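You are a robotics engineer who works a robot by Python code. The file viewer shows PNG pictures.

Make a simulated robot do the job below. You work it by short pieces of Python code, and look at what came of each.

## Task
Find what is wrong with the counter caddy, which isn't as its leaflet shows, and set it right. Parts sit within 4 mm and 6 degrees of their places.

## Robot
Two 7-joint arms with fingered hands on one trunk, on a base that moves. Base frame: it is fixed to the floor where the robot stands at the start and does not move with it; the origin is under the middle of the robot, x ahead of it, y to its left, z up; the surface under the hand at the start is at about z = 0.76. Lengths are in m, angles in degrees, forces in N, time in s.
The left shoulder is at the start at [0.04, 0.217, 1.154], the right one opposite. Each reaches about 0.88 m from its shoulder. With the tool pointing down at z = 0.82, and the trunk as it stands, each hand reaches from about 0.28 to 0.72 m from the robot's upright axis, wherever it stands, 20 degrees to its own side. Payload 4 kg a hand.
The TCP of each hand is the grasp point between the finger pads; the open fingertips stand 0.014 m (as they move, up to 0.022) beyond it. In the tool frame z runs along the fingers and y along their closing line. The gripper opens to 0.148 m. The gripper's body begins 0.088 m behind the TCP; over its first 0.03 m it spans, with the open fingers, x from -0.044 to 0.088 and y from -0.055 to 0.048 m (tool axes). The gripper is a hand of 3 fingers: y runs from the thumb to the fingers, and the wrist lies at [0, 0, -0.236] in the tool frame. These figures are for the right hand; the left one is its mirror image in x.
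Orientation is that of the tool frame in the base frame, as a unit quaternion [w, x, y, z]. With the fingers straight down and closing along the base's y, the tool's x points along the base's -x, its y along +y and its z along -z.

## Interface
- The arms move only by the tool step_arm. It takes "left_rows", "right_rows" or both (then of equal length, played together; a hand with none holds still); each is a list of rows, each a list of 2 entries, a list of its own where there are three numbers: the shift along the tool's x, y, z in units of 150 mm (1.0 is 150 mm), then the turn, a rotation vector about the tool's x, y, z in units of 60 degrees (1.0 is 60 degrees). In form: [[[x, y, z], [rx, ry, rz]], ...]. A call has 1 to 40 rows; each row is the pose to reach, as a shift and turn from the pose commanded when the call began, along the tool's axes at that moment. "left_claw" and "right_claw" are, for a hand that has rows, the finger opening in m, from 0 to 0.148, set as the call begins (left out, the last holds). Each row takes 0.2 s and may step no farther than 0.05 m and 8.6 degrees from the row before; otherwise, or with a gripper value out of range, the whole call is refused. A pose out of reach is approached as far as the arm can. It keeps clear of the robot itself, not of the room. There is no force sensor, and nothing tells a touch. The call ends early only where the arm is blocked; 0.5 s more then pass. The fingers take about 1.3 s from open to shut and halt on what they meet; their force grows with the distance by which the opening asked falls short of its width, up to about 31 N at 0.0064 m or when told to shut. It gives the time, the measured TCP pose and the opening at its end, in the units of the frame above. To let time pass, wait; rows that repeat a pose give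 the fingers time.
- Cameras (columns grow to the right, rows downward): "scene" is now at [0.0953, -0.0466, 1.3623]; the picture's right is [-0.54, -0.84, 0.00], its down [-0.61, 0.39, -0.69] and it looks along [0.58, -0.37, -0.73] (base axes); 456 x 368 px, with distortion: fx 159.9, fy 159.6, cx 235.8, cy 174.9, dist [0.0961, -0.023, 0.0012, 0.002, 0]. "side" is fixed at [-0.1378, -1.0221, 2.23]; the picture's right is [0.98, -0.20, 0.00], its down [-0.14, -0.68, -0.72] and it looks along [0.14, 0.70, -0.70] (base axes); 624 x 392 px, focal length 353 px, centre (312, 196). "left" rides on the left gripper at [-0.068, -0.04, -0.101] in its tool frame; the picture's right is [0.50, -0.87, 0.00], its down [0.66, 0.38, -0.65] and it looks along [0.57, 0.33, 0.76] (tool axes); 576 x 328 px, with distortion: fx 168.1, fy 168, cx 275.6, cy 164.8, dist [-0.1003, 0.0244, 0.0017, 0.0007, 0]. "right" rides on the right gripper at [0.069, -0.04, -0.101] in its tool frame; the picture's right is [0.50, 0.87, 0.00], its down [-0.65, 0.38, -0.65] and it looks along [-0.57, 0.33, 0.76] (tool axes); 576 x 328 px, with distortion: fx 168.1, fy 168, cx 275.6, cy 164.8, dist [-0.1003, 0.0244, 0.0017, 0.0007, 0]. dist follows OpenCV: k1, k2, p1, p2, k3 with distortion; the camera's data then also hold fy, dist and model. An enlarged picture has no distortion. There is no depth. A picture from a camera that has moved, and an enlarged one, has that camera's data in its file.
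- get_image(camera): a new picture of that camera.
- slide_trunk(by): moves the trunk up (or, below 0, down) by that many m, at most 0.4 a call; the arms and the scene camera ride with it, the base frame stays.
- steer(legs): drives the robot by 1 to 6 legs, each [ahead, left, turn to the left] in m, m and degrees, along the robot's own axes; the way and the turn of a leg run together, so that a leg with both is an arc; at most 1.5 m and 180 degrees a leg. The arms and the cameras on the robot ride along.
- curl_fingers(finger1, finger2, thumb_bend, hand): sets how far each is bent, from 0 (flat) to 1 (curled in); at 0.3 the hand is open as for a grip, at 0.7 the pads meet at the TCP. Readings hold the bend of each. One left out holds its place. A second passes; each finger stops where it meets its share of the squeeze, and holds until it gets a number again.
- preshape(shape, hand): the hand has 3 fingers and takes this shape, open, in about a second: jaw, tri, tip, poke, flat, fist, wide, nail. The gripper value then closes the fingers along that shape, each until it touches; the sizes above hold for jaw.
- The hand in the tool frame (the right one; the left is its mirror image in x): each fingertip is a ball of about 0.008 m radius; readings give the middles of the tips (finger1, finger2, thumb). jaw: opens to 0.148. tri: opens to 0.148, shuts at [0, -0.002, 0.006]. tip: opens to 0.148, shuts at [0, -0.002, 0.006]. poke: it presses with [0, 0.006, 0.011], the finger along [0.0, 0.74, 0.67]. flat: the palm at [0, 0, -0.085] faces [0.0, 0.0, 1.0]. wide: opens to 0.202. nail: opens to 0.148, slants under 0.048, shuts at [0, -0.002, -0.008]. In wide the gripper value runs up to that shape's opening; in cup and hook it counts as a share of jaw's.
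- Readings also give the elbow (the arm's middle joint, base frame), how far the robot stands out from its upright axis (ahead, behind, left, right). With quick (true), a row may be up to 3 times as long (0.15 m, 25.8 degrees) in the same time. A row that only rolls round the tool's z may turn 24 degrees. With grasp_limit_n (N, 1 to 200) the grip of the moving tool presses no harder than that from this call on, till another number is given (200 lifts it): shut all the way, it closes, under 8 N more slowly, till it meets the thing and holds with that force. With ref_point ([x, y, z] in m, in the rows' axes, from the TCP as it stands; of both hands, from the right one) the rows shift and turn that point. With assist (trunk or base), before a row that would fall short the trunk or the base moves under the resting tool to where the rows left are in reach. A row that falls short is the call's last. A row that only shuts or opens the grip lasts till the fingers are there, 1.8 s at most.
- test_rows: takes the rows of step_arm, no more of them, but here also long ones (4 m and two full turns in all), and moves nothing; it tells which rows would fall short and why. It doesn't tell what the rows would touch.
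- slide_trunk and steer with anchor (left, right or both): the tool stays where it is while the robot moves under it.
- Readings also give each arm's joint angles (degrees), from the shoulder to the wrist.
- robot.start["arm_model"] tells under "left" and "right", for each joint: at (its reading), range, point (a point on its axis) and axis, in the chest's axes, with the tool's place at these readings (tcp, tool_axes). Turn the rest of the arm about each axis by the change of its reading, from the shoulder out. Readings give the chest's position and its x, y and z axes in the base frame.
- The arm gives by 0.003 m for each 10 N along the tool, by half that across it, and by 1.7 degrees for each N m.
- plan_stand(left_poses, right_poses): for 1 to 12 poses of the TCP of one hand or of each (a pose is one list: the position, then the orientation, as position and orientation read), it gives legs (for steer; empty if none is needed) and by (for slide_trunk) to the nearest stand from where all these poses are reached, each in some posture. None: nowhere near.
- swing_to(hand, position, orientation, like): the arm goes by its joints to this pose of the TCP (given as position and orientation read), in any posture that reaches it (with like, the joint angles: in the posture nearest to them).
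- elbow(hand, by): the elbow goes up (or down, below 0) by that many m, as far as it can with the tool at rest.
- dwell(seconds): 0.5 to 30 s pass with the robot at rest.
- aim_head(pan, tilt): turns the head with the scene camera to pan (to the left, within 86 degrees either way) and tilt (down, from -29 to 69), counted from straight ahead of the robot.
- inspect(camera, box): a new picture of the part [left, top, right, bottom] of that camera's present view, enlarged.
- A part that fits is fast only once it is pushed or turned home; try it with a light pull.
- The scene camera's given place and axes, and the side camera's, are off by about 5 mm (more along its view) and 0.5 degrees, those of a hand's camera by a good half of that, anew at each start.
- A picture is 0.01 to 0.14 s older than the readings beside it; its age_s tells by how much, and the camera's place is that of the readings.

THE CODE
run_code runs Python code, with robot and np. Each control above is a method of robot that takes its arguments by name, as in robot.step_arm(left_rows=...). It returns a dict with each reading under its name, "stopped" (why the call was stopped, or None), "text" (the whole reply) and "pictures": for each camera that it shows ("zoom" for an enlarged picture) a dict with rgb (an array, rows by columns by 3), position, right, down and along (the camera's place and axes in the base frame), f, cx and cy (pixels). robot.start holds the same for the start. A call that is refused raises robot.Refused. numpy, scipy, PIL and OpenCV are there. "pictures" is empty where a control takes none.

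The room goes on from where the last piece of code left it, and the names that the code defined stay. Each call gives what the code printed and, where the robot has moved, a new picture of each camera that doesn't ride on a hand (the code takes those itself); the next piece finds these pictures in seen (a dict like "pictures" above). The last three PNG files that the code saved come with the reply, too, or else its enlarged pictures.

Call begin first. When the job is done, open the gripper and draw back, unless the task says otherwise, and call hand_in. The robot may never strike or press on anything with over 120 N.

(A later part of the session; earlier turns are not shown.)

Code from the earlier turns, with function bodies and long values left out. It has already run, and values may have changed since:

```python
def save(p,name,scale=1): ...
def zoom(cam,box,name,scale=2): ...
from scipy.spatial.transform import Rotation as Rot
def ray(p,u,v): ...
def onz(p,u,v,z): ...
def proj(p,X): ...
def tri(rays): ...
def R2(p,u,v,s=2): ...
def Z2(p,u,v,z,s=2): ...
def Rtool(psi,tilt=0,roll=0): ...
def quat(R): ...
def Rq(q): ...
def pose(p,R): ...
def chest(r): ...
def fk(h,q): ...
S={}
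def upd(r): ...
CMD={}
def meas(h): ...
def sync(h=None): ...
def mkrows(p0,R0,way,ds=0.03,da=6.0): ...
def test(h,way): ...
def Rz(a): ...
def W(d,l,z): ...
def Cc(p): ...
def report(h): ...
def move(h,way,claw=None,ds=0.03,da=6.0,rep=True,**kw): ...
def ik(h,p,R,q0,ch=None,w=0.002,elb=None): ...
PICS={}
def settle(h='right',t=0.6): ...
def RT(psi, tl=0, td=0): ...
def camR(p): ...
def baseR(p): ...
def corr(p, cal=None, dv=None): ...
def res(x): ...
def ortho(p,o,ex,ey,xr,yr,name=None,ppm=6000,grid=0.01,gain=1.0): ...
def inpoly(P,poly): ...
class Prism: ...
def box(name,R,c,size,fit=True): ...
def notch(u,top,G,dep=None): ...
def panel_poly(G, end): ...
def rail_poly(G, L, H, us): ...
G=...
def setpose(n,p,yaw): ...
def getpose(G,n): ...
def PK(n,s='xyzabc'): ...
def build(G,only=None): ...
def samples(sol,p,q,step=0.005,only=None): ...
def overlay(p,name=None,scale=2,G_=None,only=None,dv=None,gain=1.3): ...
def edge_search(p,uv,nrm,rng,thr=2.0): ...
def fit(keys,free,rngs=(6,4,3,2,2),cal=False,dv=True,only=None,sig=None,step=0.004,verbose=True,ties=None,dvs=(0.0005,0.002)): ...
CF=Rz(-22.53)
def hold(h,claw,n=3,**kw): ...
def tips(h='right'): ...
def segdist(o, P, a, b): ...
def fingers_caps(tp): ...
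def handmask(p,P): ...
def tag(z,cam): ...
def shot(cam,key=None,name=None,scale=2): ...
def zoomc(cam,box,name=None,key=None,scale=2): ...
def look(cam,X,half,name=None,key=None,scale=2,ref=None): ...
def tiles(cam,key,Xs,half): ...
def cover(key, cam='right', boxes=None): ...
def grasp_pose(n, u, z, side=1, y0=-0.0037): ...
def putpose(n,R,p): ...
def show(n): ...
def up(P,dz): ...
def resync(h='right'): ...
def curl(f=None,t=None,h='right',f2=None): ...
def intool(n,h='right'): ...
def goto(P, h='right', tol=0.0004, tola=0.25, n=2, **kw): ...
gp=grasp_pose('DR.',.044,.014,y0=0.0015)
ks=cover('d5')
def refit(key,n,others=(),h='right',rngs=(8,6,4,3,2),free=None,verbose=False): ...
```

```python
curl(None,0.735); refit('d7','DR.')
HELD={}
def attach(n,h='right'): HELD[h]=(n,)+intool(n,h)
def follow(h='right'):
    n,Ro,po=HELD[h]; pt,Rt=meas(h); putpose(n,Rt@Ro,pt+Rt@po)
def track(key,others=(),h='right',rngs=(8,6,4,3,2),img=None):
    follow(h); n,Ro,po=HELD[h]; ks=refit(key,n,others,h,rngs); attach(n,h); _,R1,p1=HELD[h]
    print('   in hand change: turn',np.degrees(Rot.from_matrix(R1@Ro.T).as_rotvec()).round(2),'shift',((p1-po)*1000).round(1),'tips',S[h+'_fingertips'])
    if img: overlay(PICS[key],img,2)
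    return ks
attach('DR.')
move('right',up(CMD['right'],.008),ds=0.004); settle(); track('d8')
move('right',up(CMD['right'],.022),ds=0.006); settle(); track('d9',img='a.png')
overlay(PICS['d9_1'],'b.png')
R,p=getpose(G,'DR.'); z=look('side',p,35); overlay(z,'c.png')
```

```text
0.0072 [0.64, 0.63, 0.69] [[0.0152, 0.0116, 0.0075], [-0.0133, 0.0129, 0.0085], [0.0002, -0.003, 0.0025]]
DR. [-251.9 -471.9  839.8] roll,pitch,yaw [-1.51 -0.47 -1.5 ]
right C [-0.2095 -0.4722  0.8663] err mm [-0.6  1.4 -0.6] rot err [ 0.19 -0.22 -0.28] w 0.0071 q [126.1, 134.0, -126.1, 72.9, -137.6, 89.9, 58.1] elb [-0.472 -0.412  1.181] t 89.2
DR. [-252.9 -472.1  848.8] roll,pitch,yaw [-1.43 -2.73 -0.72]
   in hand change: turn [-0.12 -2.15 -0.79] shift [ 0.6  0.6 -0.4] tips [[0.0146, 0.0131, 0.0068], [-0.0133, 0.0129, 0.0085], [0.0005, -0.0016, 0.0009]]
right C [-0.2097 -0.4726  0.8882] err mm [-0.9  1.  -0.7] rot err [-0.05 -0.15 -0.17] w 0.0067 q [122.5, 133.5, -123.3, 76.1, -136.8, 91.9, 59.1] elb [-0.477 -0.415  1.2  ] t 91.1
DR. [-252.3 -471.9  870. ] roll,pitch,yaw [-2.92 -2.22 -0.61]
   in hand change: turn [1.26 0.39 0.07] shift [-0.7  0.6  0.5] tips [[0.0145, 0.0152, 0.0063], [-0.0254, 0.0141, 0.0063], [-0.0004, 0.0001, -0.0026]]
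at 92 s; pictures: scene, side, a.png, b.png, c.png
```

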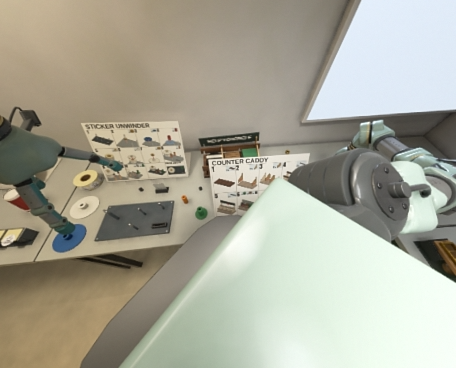

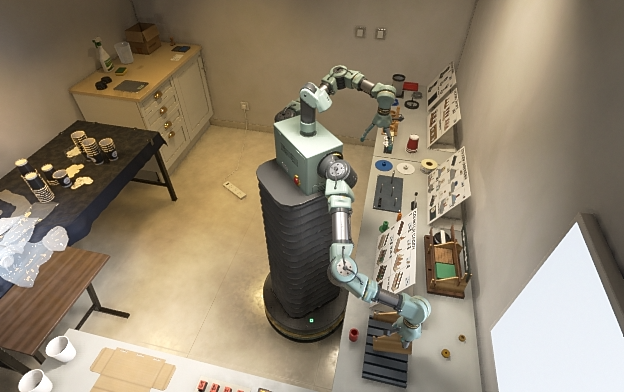

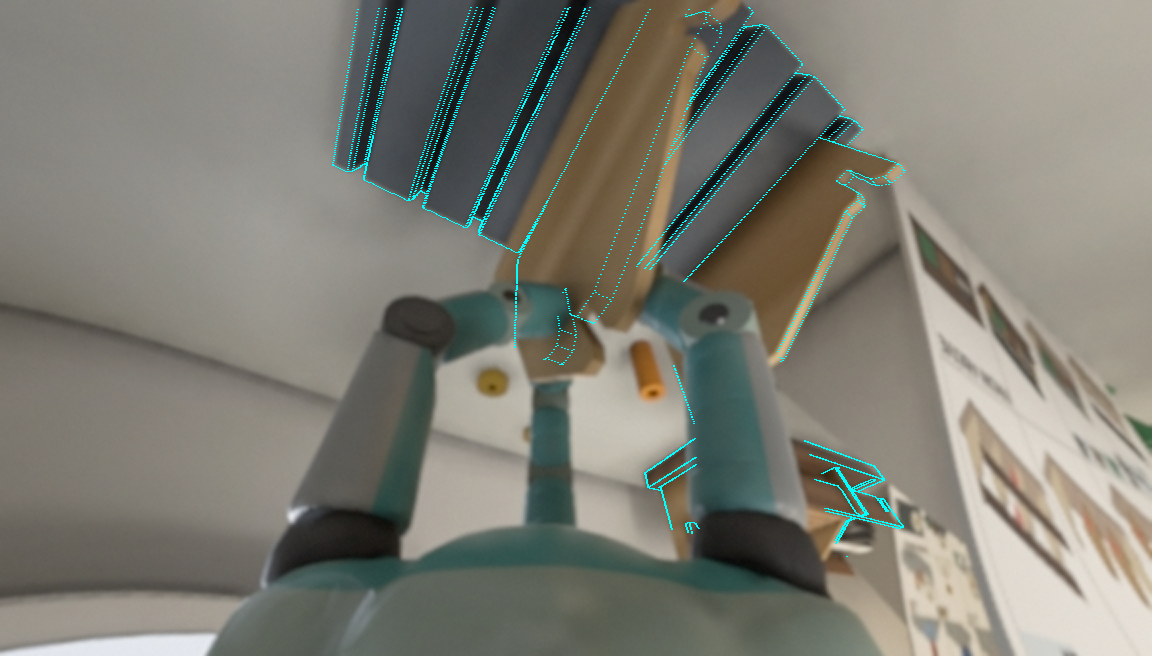

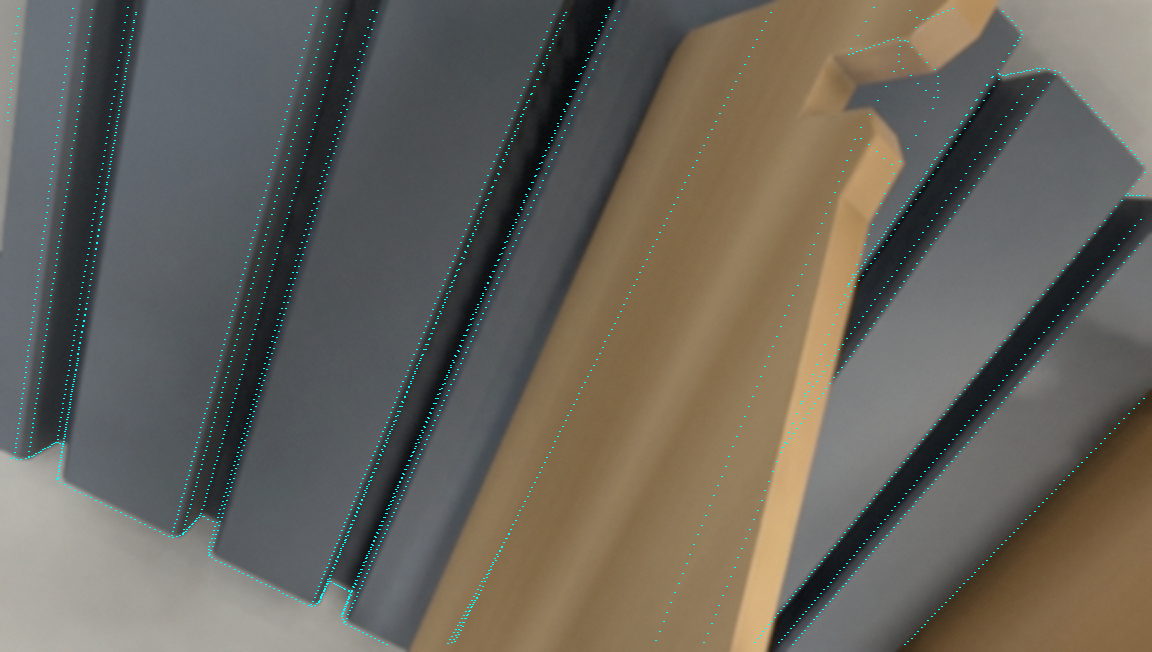

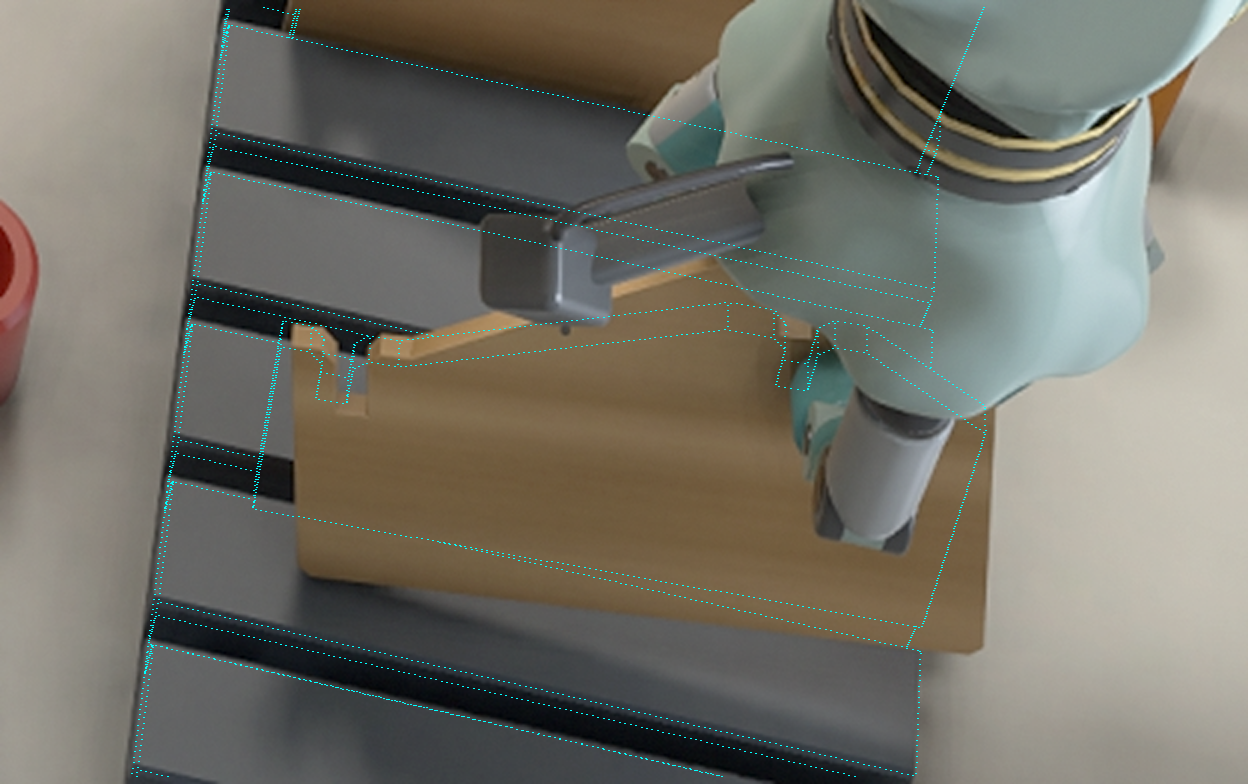

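```python
ks=cover('d10'); zs=look('side',p,35,None,'d10s'); tips()
pt,Rt=meas('right')
R0=Rz(-24.9)@Rot.from_euler('ZYX',[0,-9,-24],degrees=True).as_matrix()
putpose('DR.',R0,pt+Rt@[0,.007,.002]-R0@[.044,0,.012])
fit(ks+['d10s'],PK('DR.'),rngs=(25,20,15,12,8,6,4,3),dv=False,only=['DR.'],sig={k:.2 for k in PK('DR.','abc')}); show('DR.')
overlay(PICS['d10'],'a.png'); overlay(zs,'b.png')
```

```text
0.0066 [0.63, 0.58, 0.72] [[0.0145, 0.0152, 0.0063], [-0.0254, 0.0141, 0.0063], [-0.0004, 0.0001, -0.0026]]
n 251 median px 0.88
{'DR.x': np.float64(292.44), 'DR.y': np.float64(-500.9), 'DR.z': np.float64(869.69), 'DR.a': np.float64(-26.37), 'DR.b': np.float64(-10.46), 'DR.c': np.float64(-25.09)}
DR. [-249.5 -469.4  869.7] roll,pitch,yaw [-26.37 -10.46  -2.56]
at 92 s; pictures: a.png, b.png
```

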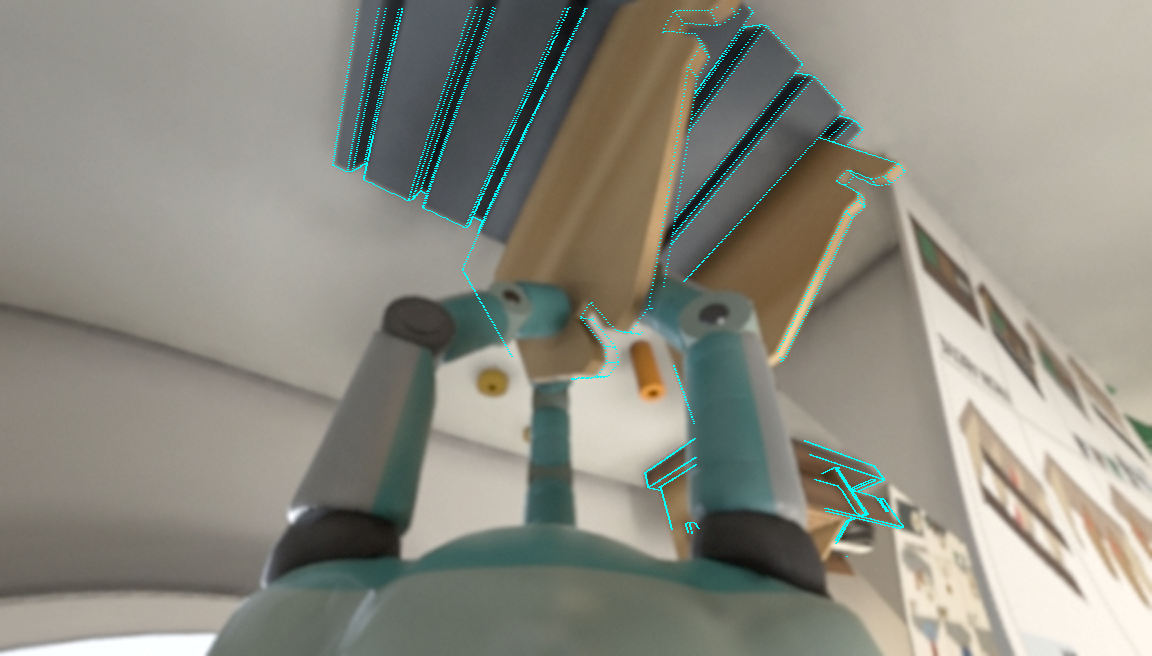

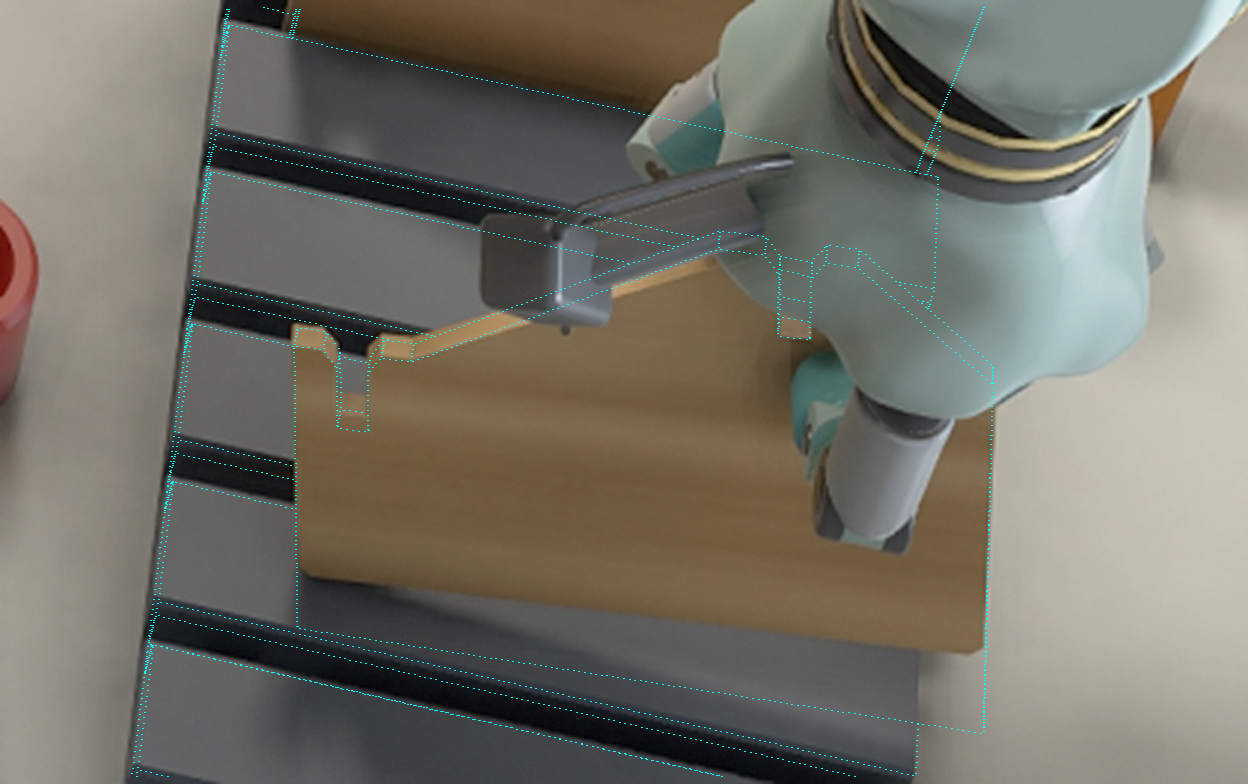

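```python
_fit=fit
for roll in [-12,-16,-20]:
    G['h1']=.073
    R0=Rz(-24.9)@Rot.from_euler('ZYX',[0,-9,roll],degrees=True).as_matrix()
    putpose('DR.',R0,[.2924,-.5015,.8697])
    fit(ks+['d10s'],PK('DR.')+['h1'],rngs=(25,20,15,12,8,6,4,3),dv=False,only=['DR.'],sig={k:.2 for k in PK('DR.','abc')}); show('DR.')
overlay(PICS['d10'],'a.png'); overlay(zs,'b.png'); overlay(PICS['d10_4'],'c.png')
```

```text
n 302 median px 0.56
{'DR.x': np.float64(293.39), 'DR.y': np.float64(-499.95), 'DR.z': np.float64(869.06), 'DR.a': np.float64(-15.17), 'DR.b': np.float64(-8.95), 'DR.c': np.float64(-22.77), 'h1': np.float64(72.01)}
DR. [-248.9 -468.1  869.1] roll,pitch,yaw [-15.17  -8.95  -0.24]
n 302 median px 0.56
{'DR.x': np.float64(293.4), 'DR.y': np.float64(-499.95), 'DR.z': np.float64(869.06), 'DR.a': np.float64(-15.17), 'DR.b': np.float64(-8.94), 'DR.c': np.float64(-22.77), 'h1': np.float64(72.0)}
DR. [-248.9 -468.1  869.1] roll,pitch,yaw [-15.17  -8.94  -0.24]
n 302 median px 0.55
{'DR.x': np.float64(293.4), 'DR.y': np.float64(-499.94), 'DR.z': np.float64(869.05), 'DR.a': np.float64(-15.18), 'DR.b': np.float64(-8.93), 'DR.c': np.float64(-22.76), 'h1': np.float64(71.99)}
DR. [-248.9 -468.1  869. ] roll,pitch,yaw [-15.18  -8.93  -0.23]
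at 92 s; pictures: a.png, b.png, c.png
```

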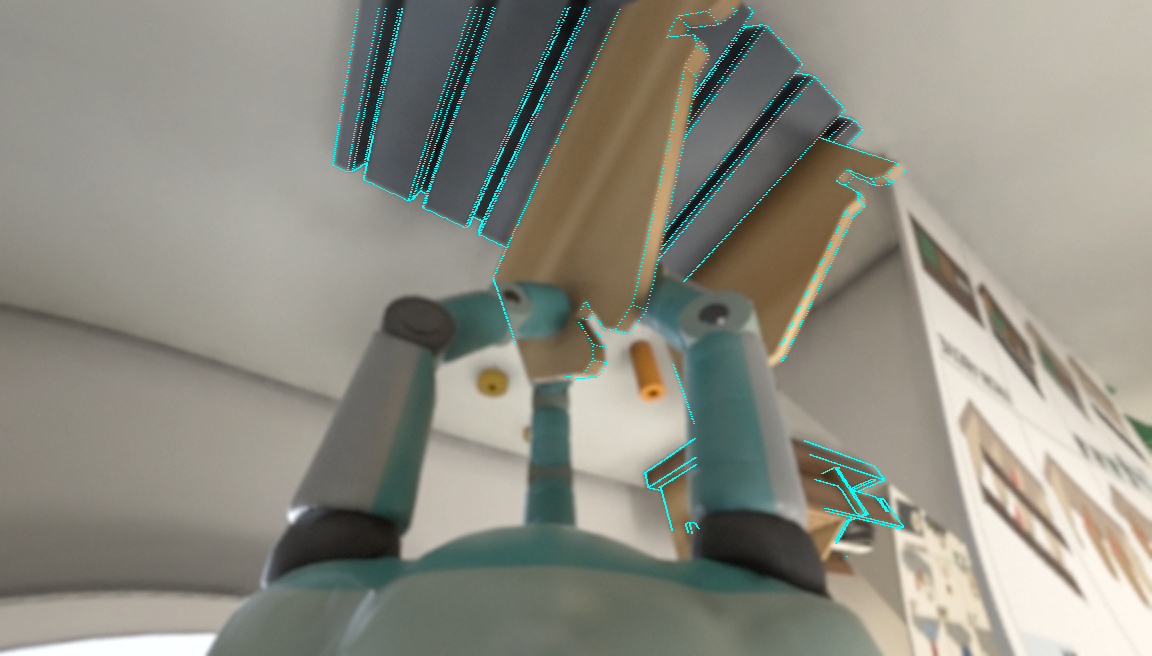

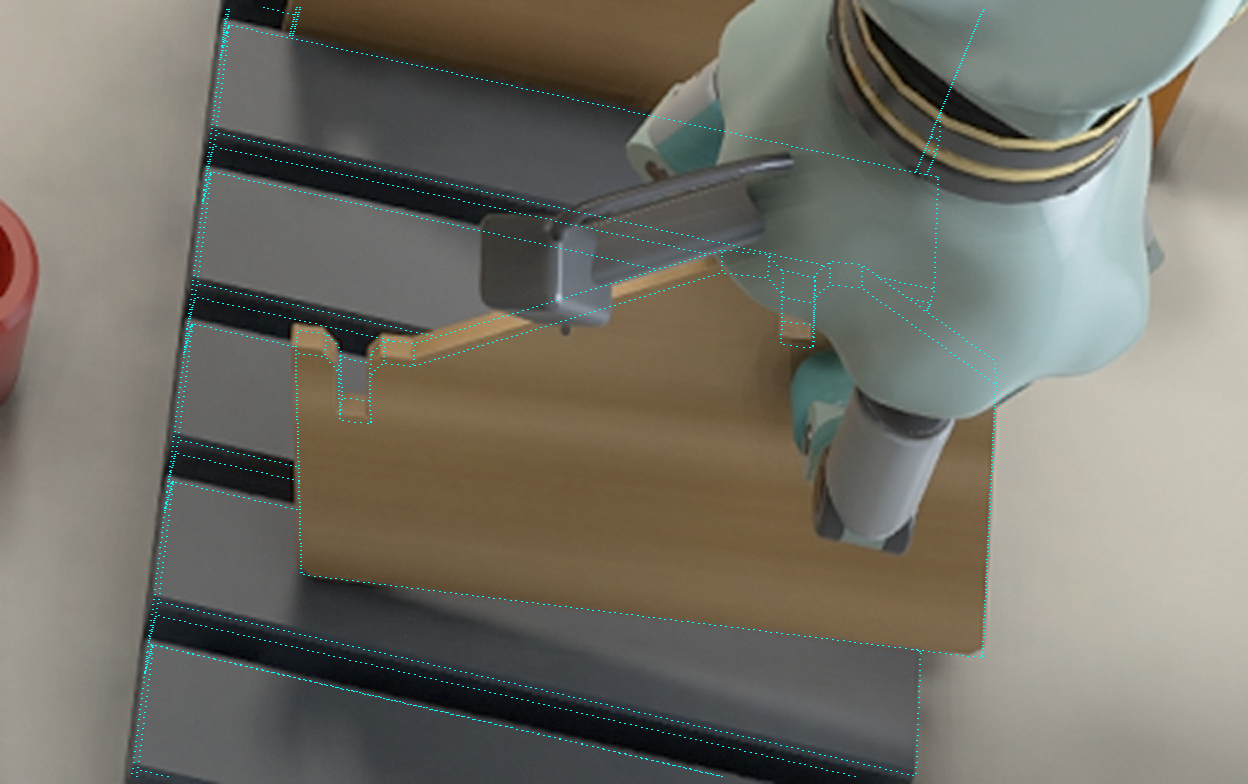

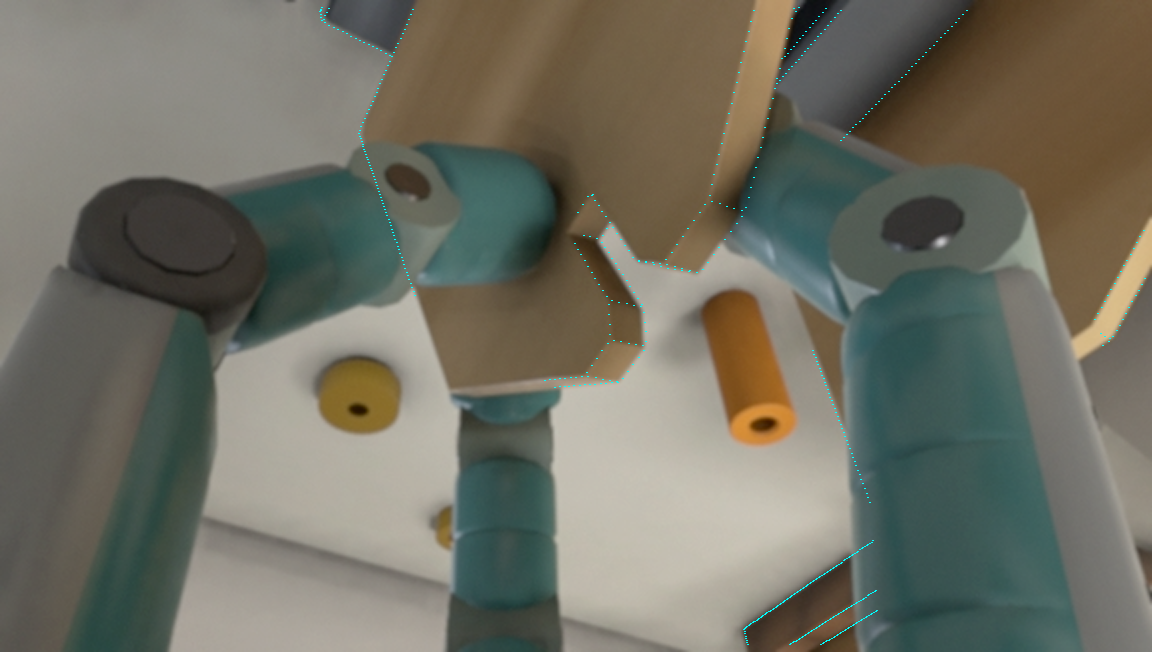

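```python
G['h1']=.072
attach('DR.')
def want(R,p,h='right'):
    n,Ro,po=HELD[h]; Rt=R@Ro.T; return (np.array(p)-Rt@po,Rt)
def track(key,others=(),h='right',rngs=(20,14,10,6,4,3,2),img=None,side=False):
    follow(h); n,Ro,po=HELD[h]; ks=cover(key,h)
    if side: look('side',getpose(G,n)[1],45,None,key+'s'); ks=ks+[key+'s']
    fit(ks,PK(n),rngs=rngs,dv=False,only=[n],verbose=False,sig={k:.1 for k in PK(n,'abc')}); show(n)
    if others:
        fit(ks[:6],sum([PK(o,'xyzc') for o in others],[]),rngs=(5,3,2),dv=False,only=list(others),verbose=False)
        for o in others: show(o)
    attach(n,h); _,R1,p1=HELD[h]
    print('   in hand change: turn',np.degrees(Rot.from_matrix(R1@Ro.T).as_rotvec()).round(2),'shift',((p1-po)*1000).round(1),'tips',S[h+'_fingertips'])
    if img: overlay(PICS[key],img,2)
    return ks
move('right',up(CMD['right'],.006),ds=0.003); settle(); track('d11',side=True)
R,p=getpose(G,'DR.')
Rg=Rz(-24.95); Rm=R@Rot.from_rotvec(Rot.from_matrix(R.T@Rg).as_rotvec()*.5).as_matrix()
move('right',want(Rm,p+[0,0,.002]),ds=0.004,da=2); settle(); track('d12',side=True,img='a.png')
overlay(PICS['d12s'],'b.png')
```

```text
right C [-0.2085 -0.4732  0.8926] err mm [ 0.4  0.4 -2.3] rot err [-0.05 -0.15 -0.17] w 0.0063 q [121.6, 133.4, -122.6, 76.9, -136.6, 92.4, 59.3] elb [-0.478 -0.417  1.2  ] t 92.4
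DR. [-248.9 -468.6  874.8] roll,pitch,yaw [-18.16  -8.42   1.3 ]
   in hand change: turn [ 2.97  0.35 -1.08] shift [ 1.3  0.2 -1.2] tips [[0.0145, 0.0152, 0.0063], [-0.0243, 0.0158, 0.0076], [0.0, 0.0016, -0.0026]]
right C [-0.2072 -0.4753  0.8905] err mm [ 0.1  1.4 -0.3] rot err [ 0.23 -0.23 -0.01] w 0.0068 q [124.3, 128.3, -125.0, 61.3, -126.7, 96.8, 46.6] elb [-0.443 -0.411  1.207] t 94.6
DR. [-247.8 -469.   874.2] roll,pitch,yaw [-8.93 -4.76 -0.8 ]
   in hand change: turn [ 0.18 -0.16 -0.14] shift [-0.7 -2.1  1.9] tips [[0.0145, 0.0152, 0.0063], [-0.0264, 0.0162, 0.0066], [0.0, 0.0016, -0.0026]]
at 95 s; pictures: scene, side, a.png, b.png
```

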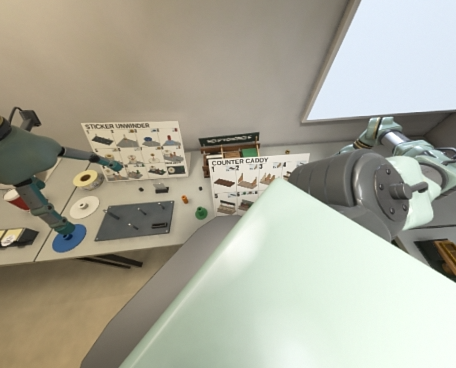

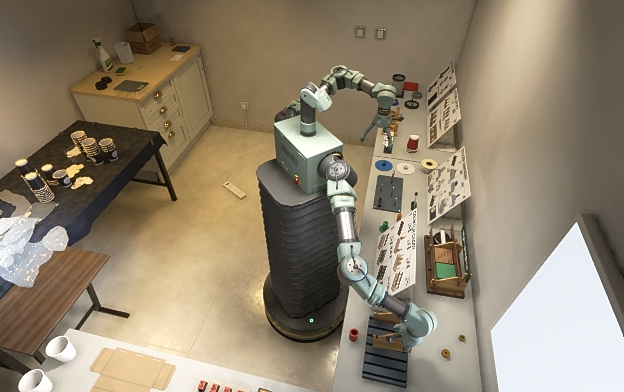

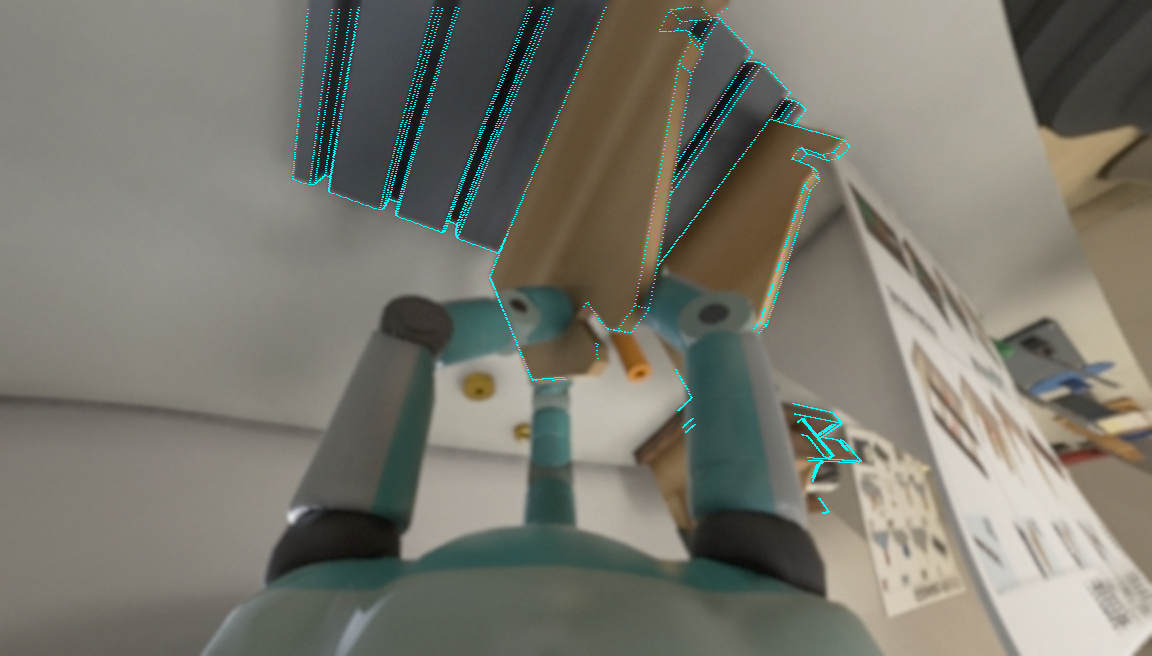

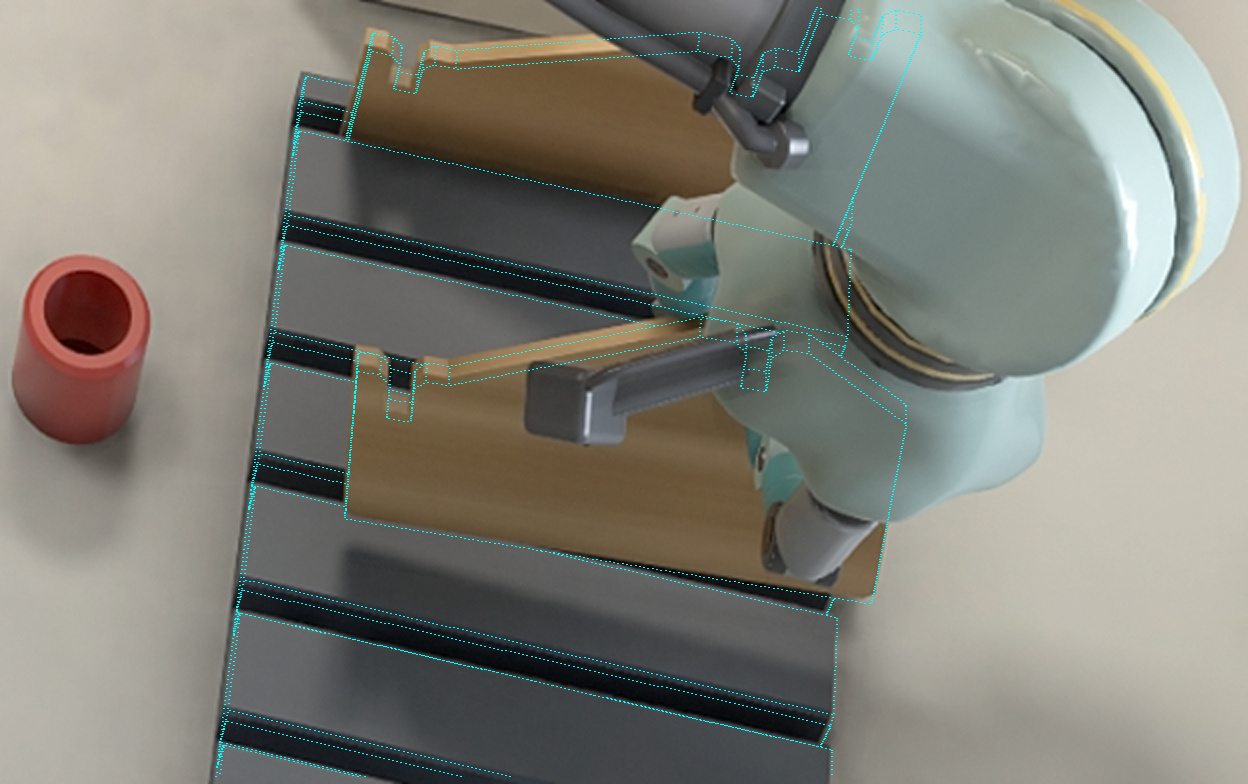

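```python
def slot(i,u=0.):
    R,p=getpose(G,'K.'); return R,p+R@[u,(4-i)*G['kp'],0]
track('d12')
Rk,pk=slot(3,0.0)
P=want(Rk,pk+[0,0,.072+.012]); print(test('right',[P]))
goto(P,ds=0.006,da=2)
track('d13',['K.'],img='a.png'); overlay(PICS['d13_1'],'b.png')
```

```text
DR. [-247.5 -469.1  874.7] roll,pitch,yaw [-8.95 -4.54 -0.64]
   in hand change: turn [ 0.05  0.24 -0.12] shift [-0.3 -0.  -0.6] tips [[0.0145, 0.0152, 0.0063], [-0.0264, 0.0162, 0.0066], [0.0, 0.0016, -0.0026]]
every row is in reach
right fingertips at the last pose, as now bent (base frame): [[0.329, -0.468, 0.881], [0.366, -0.484, 0.874], [0.336, -0.488, 0.883]]
at [-212.3 -442.2  881.7] err [1.7 0.3 0.6] [ 0.02  0.05 -0.04] q [128.3, 125.9, -130.5, 54.3, -120.5, 102.8, 41.1] t 99.7
DR. [-255.1 -431.3  870.3] roll,pitch,yaw [-0.11 -0.   -2.41]
K. [-260.1 -470.6  787.8] roll,pitch,yaw [ 0.    0.   -2.41]
   in hand change: turn [ 0.14 -0.02 -0.13] shift [1.4 1.3 0.6] tips [[0.0145, 0.0152, 0.0063], [-0.0264, 0.0162, 0.0066], [0.0, 0.0016, -0.0026]]
at 100 s; pictures: scene, side, a.png, b.png
```

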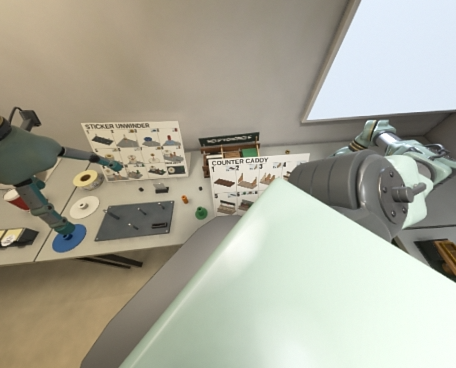

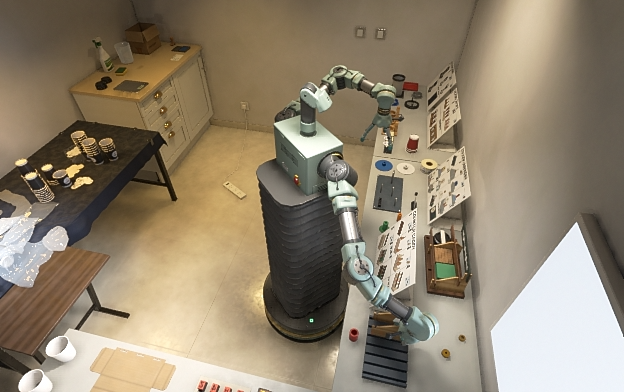

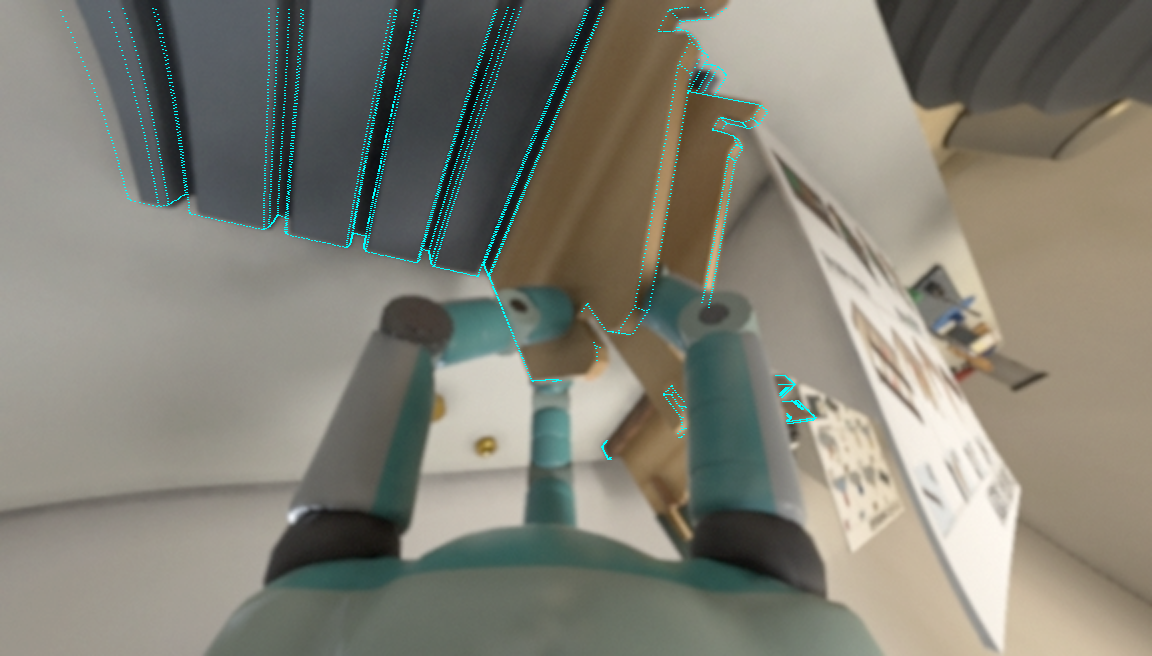

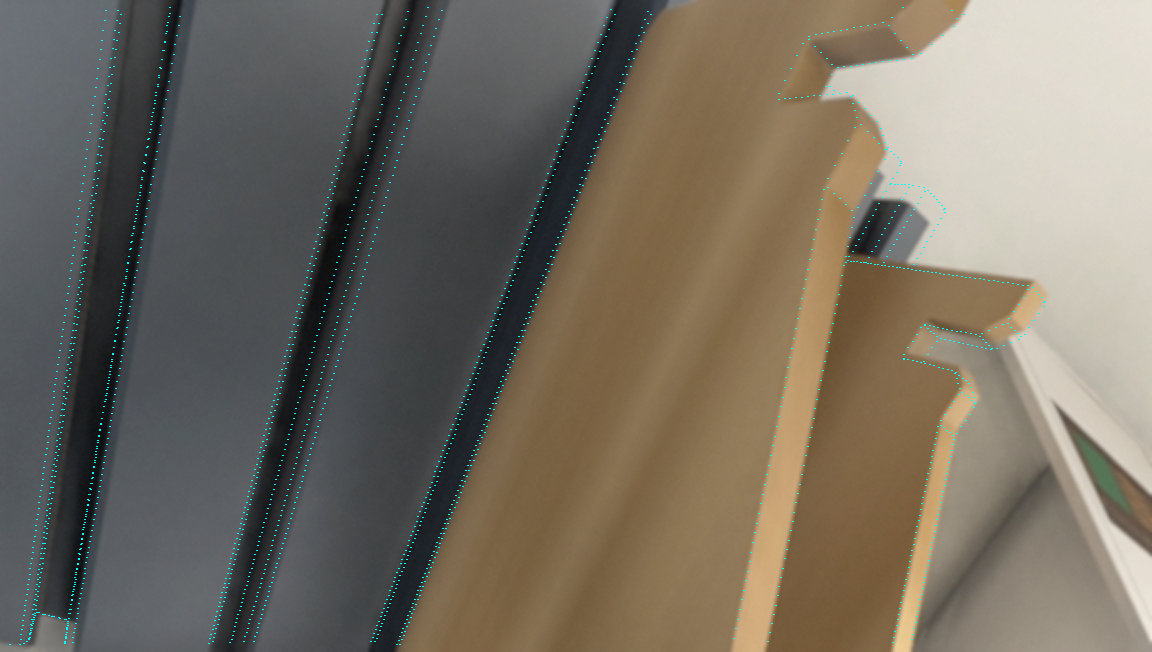

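```python
for k in ['v2','v3','v4','v5','v6','r1','r2','r3','d1','d3','d5','d9','d11','d12','d13']:
    p=PICS[k]; pt,Rt=p['tcp']; print(k,(Rt.T@(np.array(p['position'])-pt)*1000).round(1),np.degrees(Rot.from_matrix(Rt.T@camR(p)).as_rotvec()).round(2))
r=robot.get_image(camera='right'); print(r.keys()); print(r['text'])
print(S['right_position'],r.get('right_position'),r['pictures']['right']['position'])
```

```text
v2 [  68.4  -39.3 -101.8] [-37.25 -21.26  57.41]
v3 [  68.6  -38.8 -102. ] [-36.97 -21.33  57.39]
v4 [  68.7  -38.9 -102.4] [-36.85 -21.34  57.29]
v5 [  69.6  -39.9 -100.1] [-37.12 -21.32  57.25]
v6 [  68.9  -40.2 -102.6] [-36.83 -21.4   57.47]
r1 [  69.4  -38.7 -102.9] [-37.01 -21.37  57.34]
r2 [  69.4  -39.3 -102.7] [-36.91 -21.36  57.31]
r3 [  67.3  -41.2 -102.2] [-37.   -21.6   57.26]
d1 [  67.   -38.7 -101.8] [-36.9  -21.36  57.29]
d3 [  69.4  -40.9 -102.4] [-36.93 -21.44  57.45]
d5 [  67.6  -40.5 -102. ] [-36.99 -21.26  57.35]
d9 [  67.7  -40.  -101.3] [-37.01 -21.23  57.47]
d11 [  69.4  -39.1 -102.6] [-37.13 -21.26  57.39]
d12 [  68.6  -40.7 -101.1] [-36.9  -21.42  57.28]
d13 [  70.1  -39.5 -100.4] [-37.01 -21.36  57.2 ]
dict_keys(['stopped', 'text', 'taken', 'pictures'])
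taken
[0.3372, -0.49, 0.8817] None [ 0.2568 -0.5265  0.9753]
at 100 s; pictures: none, as the robot has not moved
```

```python
kk=[k for k,p in PICS.items() if p.get('cam')=='right' and '_' not in k and p.get('tcp') is not None and k!='v1']
HE={'right':(np.mean([PICS[k]['tcp'][1].T@(np.array(PICS[k]['position'])-PICS[k]['tcp'][0]) for k in kk],0),Rot.from_matrix([PICS[k]['tcp'][1].T@camR(PICS[k]) for k in kk]).mean().as_matrix())}
print(HE)
def tag(z,cam):
    z['cam']=cam; z['tcp']=None
    if cam in('left','right'):
        pt,Rt=meas(cam); z['tips']=S[cam+'_fingertips']
        if cam in HE:
            o,Ro=HE[cam]; U,_,Vt=np.linalg.svd(camR(z)); R2_=U@Vt@Ro.T; Rt=Rot.from_matrix([Rt,R2_]).mean().as_matrix()
            pt=(pt+np.array(z['position'])-Rt@o)/2
            z['position']=pt+Rt@o; z['right'],z['down'],z['along']=(Rt@Ro).T
        z['tcp']=(pt,Rt)
    return z
def actual(p):
    pt,Rt=p['tcp']; dv=p.get('dv')
    if dv is None: return pt,Rt
    Rd=Rot.from_rotvec(dv[3:]).as_matrix(); c=np.array(p['position'])
    return c+dv[:3]+Rd@(pt-c),Rd@Rt
ACT={}
def intool(n,h='right'):
    R,p=getpose(G,n); pt,Rt=ACT[h]; return Rt.T@R,Rt.T@(p-pt)
def follow(h='right',P=None):
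    n,Ro,po=HELD[h]; pt,Rt=P or ACT[h]; putpose(n,Rt@Ro,pt+Rt@po)
def locate(key,statics,h='right',setcmd=True,boxes=None):
    ks=cover(key,h,boxes)
    if h in HELD: follow(h,PICS[key]['tcp'])
    if statics:
        fit(ks,[],rngs=(5,3,2),dv=True,only=list(statics),verbose=False,dvs=(0.0005,0.0015)); PICS[key]['dv']=PICS[ks[0]]['dv']
    ACT[h]=actual(PICS[key]); 
    print('tool',(Cc(ACT[h][0])*1000).round(1),'dv',(PICS[key].get('dv',np.zeros(6))*1000).round(1),'vs cmd',(CF.T@(ACT[h][0]-CMD[h][0])*1000).round(1),np.degrees(CF.T@Rot.from_matrix(ACT[h][1]@CMD[h][1].T).as_rotvec()).round(2),'t',S['clock'])
    if setcmd: CMD[h]=ACT[h]
    return ks
def fitpart(ks,n,rngs=(10,6,4,3,2),free='xyzabc',sa=.1):
    fit(ks,PK(n,free),rngs=rngs,dv=False,only=[n],verbose=False,sig={k:sa for k in PK(n,'abc')}); show(n)
def track(key,statics=(),h='right',rngs=(20,14,10,6,4,3,2),img=None,setcmd=True):
    ks=locate(key,statics,h,setcmd); follow(h); n,Ro,po=HELD[h]; fitpart(ks,n,rngs)
    attach(n,h); _,R1,p1=HELD[h]
    print('   in hand change: turn',np.degrees(Rot.from_matrix(R1@Ro.T).as_rotvec()).round(2),'shift',((p1-po)*1000).round(1),'tips',S[h+'_fingertips'])
    if img: overlay(PICS[key],img,2)
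    return ks
putpose('K.',Rz(-24.95),[.28527,-.49889,.78556]); putpose('EL.',Rz(-24.82),[.3376,-.39835,.8398])
track('d13',['K.','EL.']); overlay(PICS['d13_1'],'b.png')
Rk,pk=slot(3,0.0); print(Cc(pk))
```

```text
{'right': (array([ 0.0687, -0.0399, -0.1018]), array([[ 0.4996, -0.6554, -0.5664],
       [ 0.8662,  0.3777,  0.327 ],
       [-0.0004, -0.654 ,  0.7565]]))}
tool [-212.7 -442.4  882.5] dv [-0.  -0.8  1.2 -0.5 -0.9  1.3] vs cmd [1.3 0.1 1.4] [ 0.   -0.06  0.09] t 99.7
DR. [-254.1 -432.5  872. ] roll,pitch,yaw [-0.11  0.02 -2.39]
   in hand change: turn [-0.03  0.09  0.16] shift [-1.4 -0.4 -1.4] tips [[0.0145, 0.0152, 0.0063], [-0.0264, 0.0162, 0.0066], [0.0, 0.0016, -0.0026]]
[-0.2553 -0.4325  0.7856]
at 100 s; pictures: b.png
```

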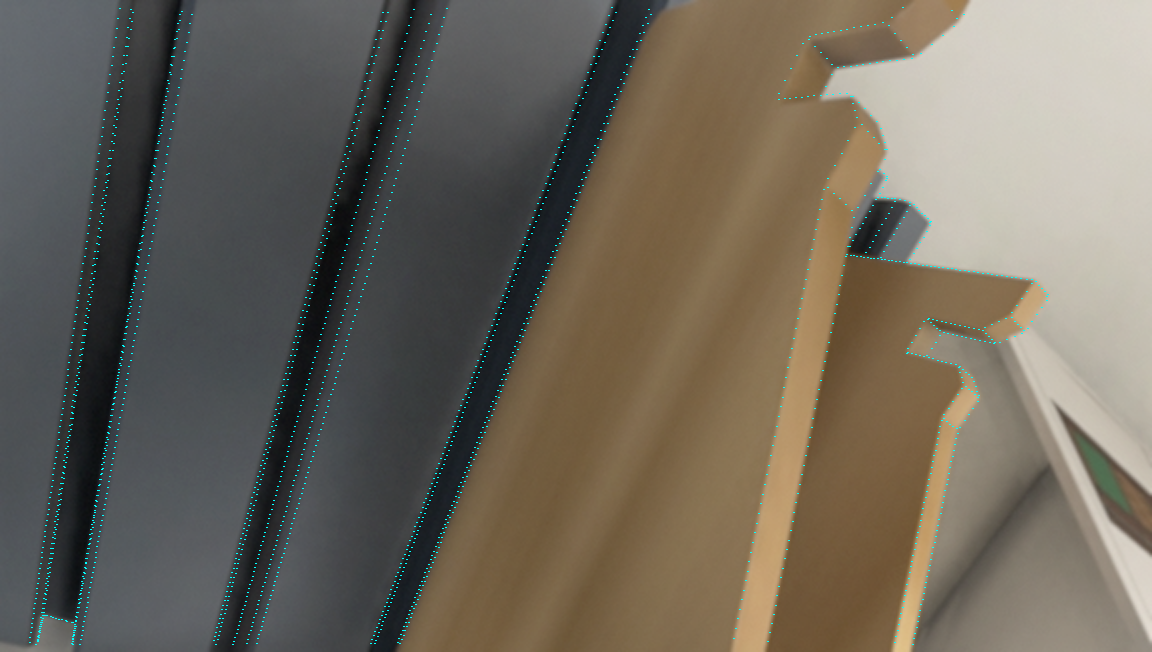

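```python
move('right',want(Rk,pk+[0,0,.072-.006]),ds=0.004); settle()
track('d14',['K.','EL.'])
move('right',want(Rk,pk+[0,0,.072-.017]),ds=0.004); settle()
track('d15',['K.','EL.'],img='a.png')
```

```text
right C [-0.216  -0.4421  0.8603] err mm [-2.1  0.4 -1.8] rot err [-0.09  0.13 -0.11] w 0.0068 q [133.0, 126.5, -132.9, 50.5, -122.8, 102.3, 38.8] elb [-0.42  -0.394  1.183] t 101.2
tool [-214.2 -443.   862.4] dv [ 1.  -0.6  1.5 -1.3 -1.2  1.2] vs cmd [-0.2 -0.5  0.3] [-0.12 -0.02 -0.02] t 101.8
DR. [-255.6 -433.1  851.9] roll,pitch,yaw [-0.15 -0.31 -2.66]
   in hand change: turn [-0.01 -0.35  0.11] shift [ 0.1 -0.1 -0. ] tips [[0.0145, 0.0152, 0.0063], [-0.0264, 0.0162, 0.0066], [0.0, 0.0016, -0.0026]]
right C [-0.2145 -0.4416  0.849 ] err mm [-0.8  0.7 -1.9] rot err [-0.13 -0.16 -0.33] w 0.0068 q [135.6, 126.4, -135.2, 48.0, -122.9, 101.2, 38.0] elb [-0.411 -0.393  1.179] t 102.9
tool [-213.2 -441.8  850.6] dv [ 0.4 -0.8  1.2 -0.9 -0.1  1.3] vs cmd [ 0.5  0.4 -0.3] [-0.16 -0.2  -0.18] t 103.5
DR. [-254.8 -432.3  840.3] roll,pitch,yaw [-0.16 -0.15 -2.29]
   in hand change: turn [ 0.07  0.15 -0.27] shift [ 0.  -0.2 -0.3] tips [[0.0145, 0.0152, 0.0063], [-0.0264, 0.0162, 0.0066], [0.0, 0.0016, -0.0026]]
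at 103 s; pictures: scene, side, a.png
```

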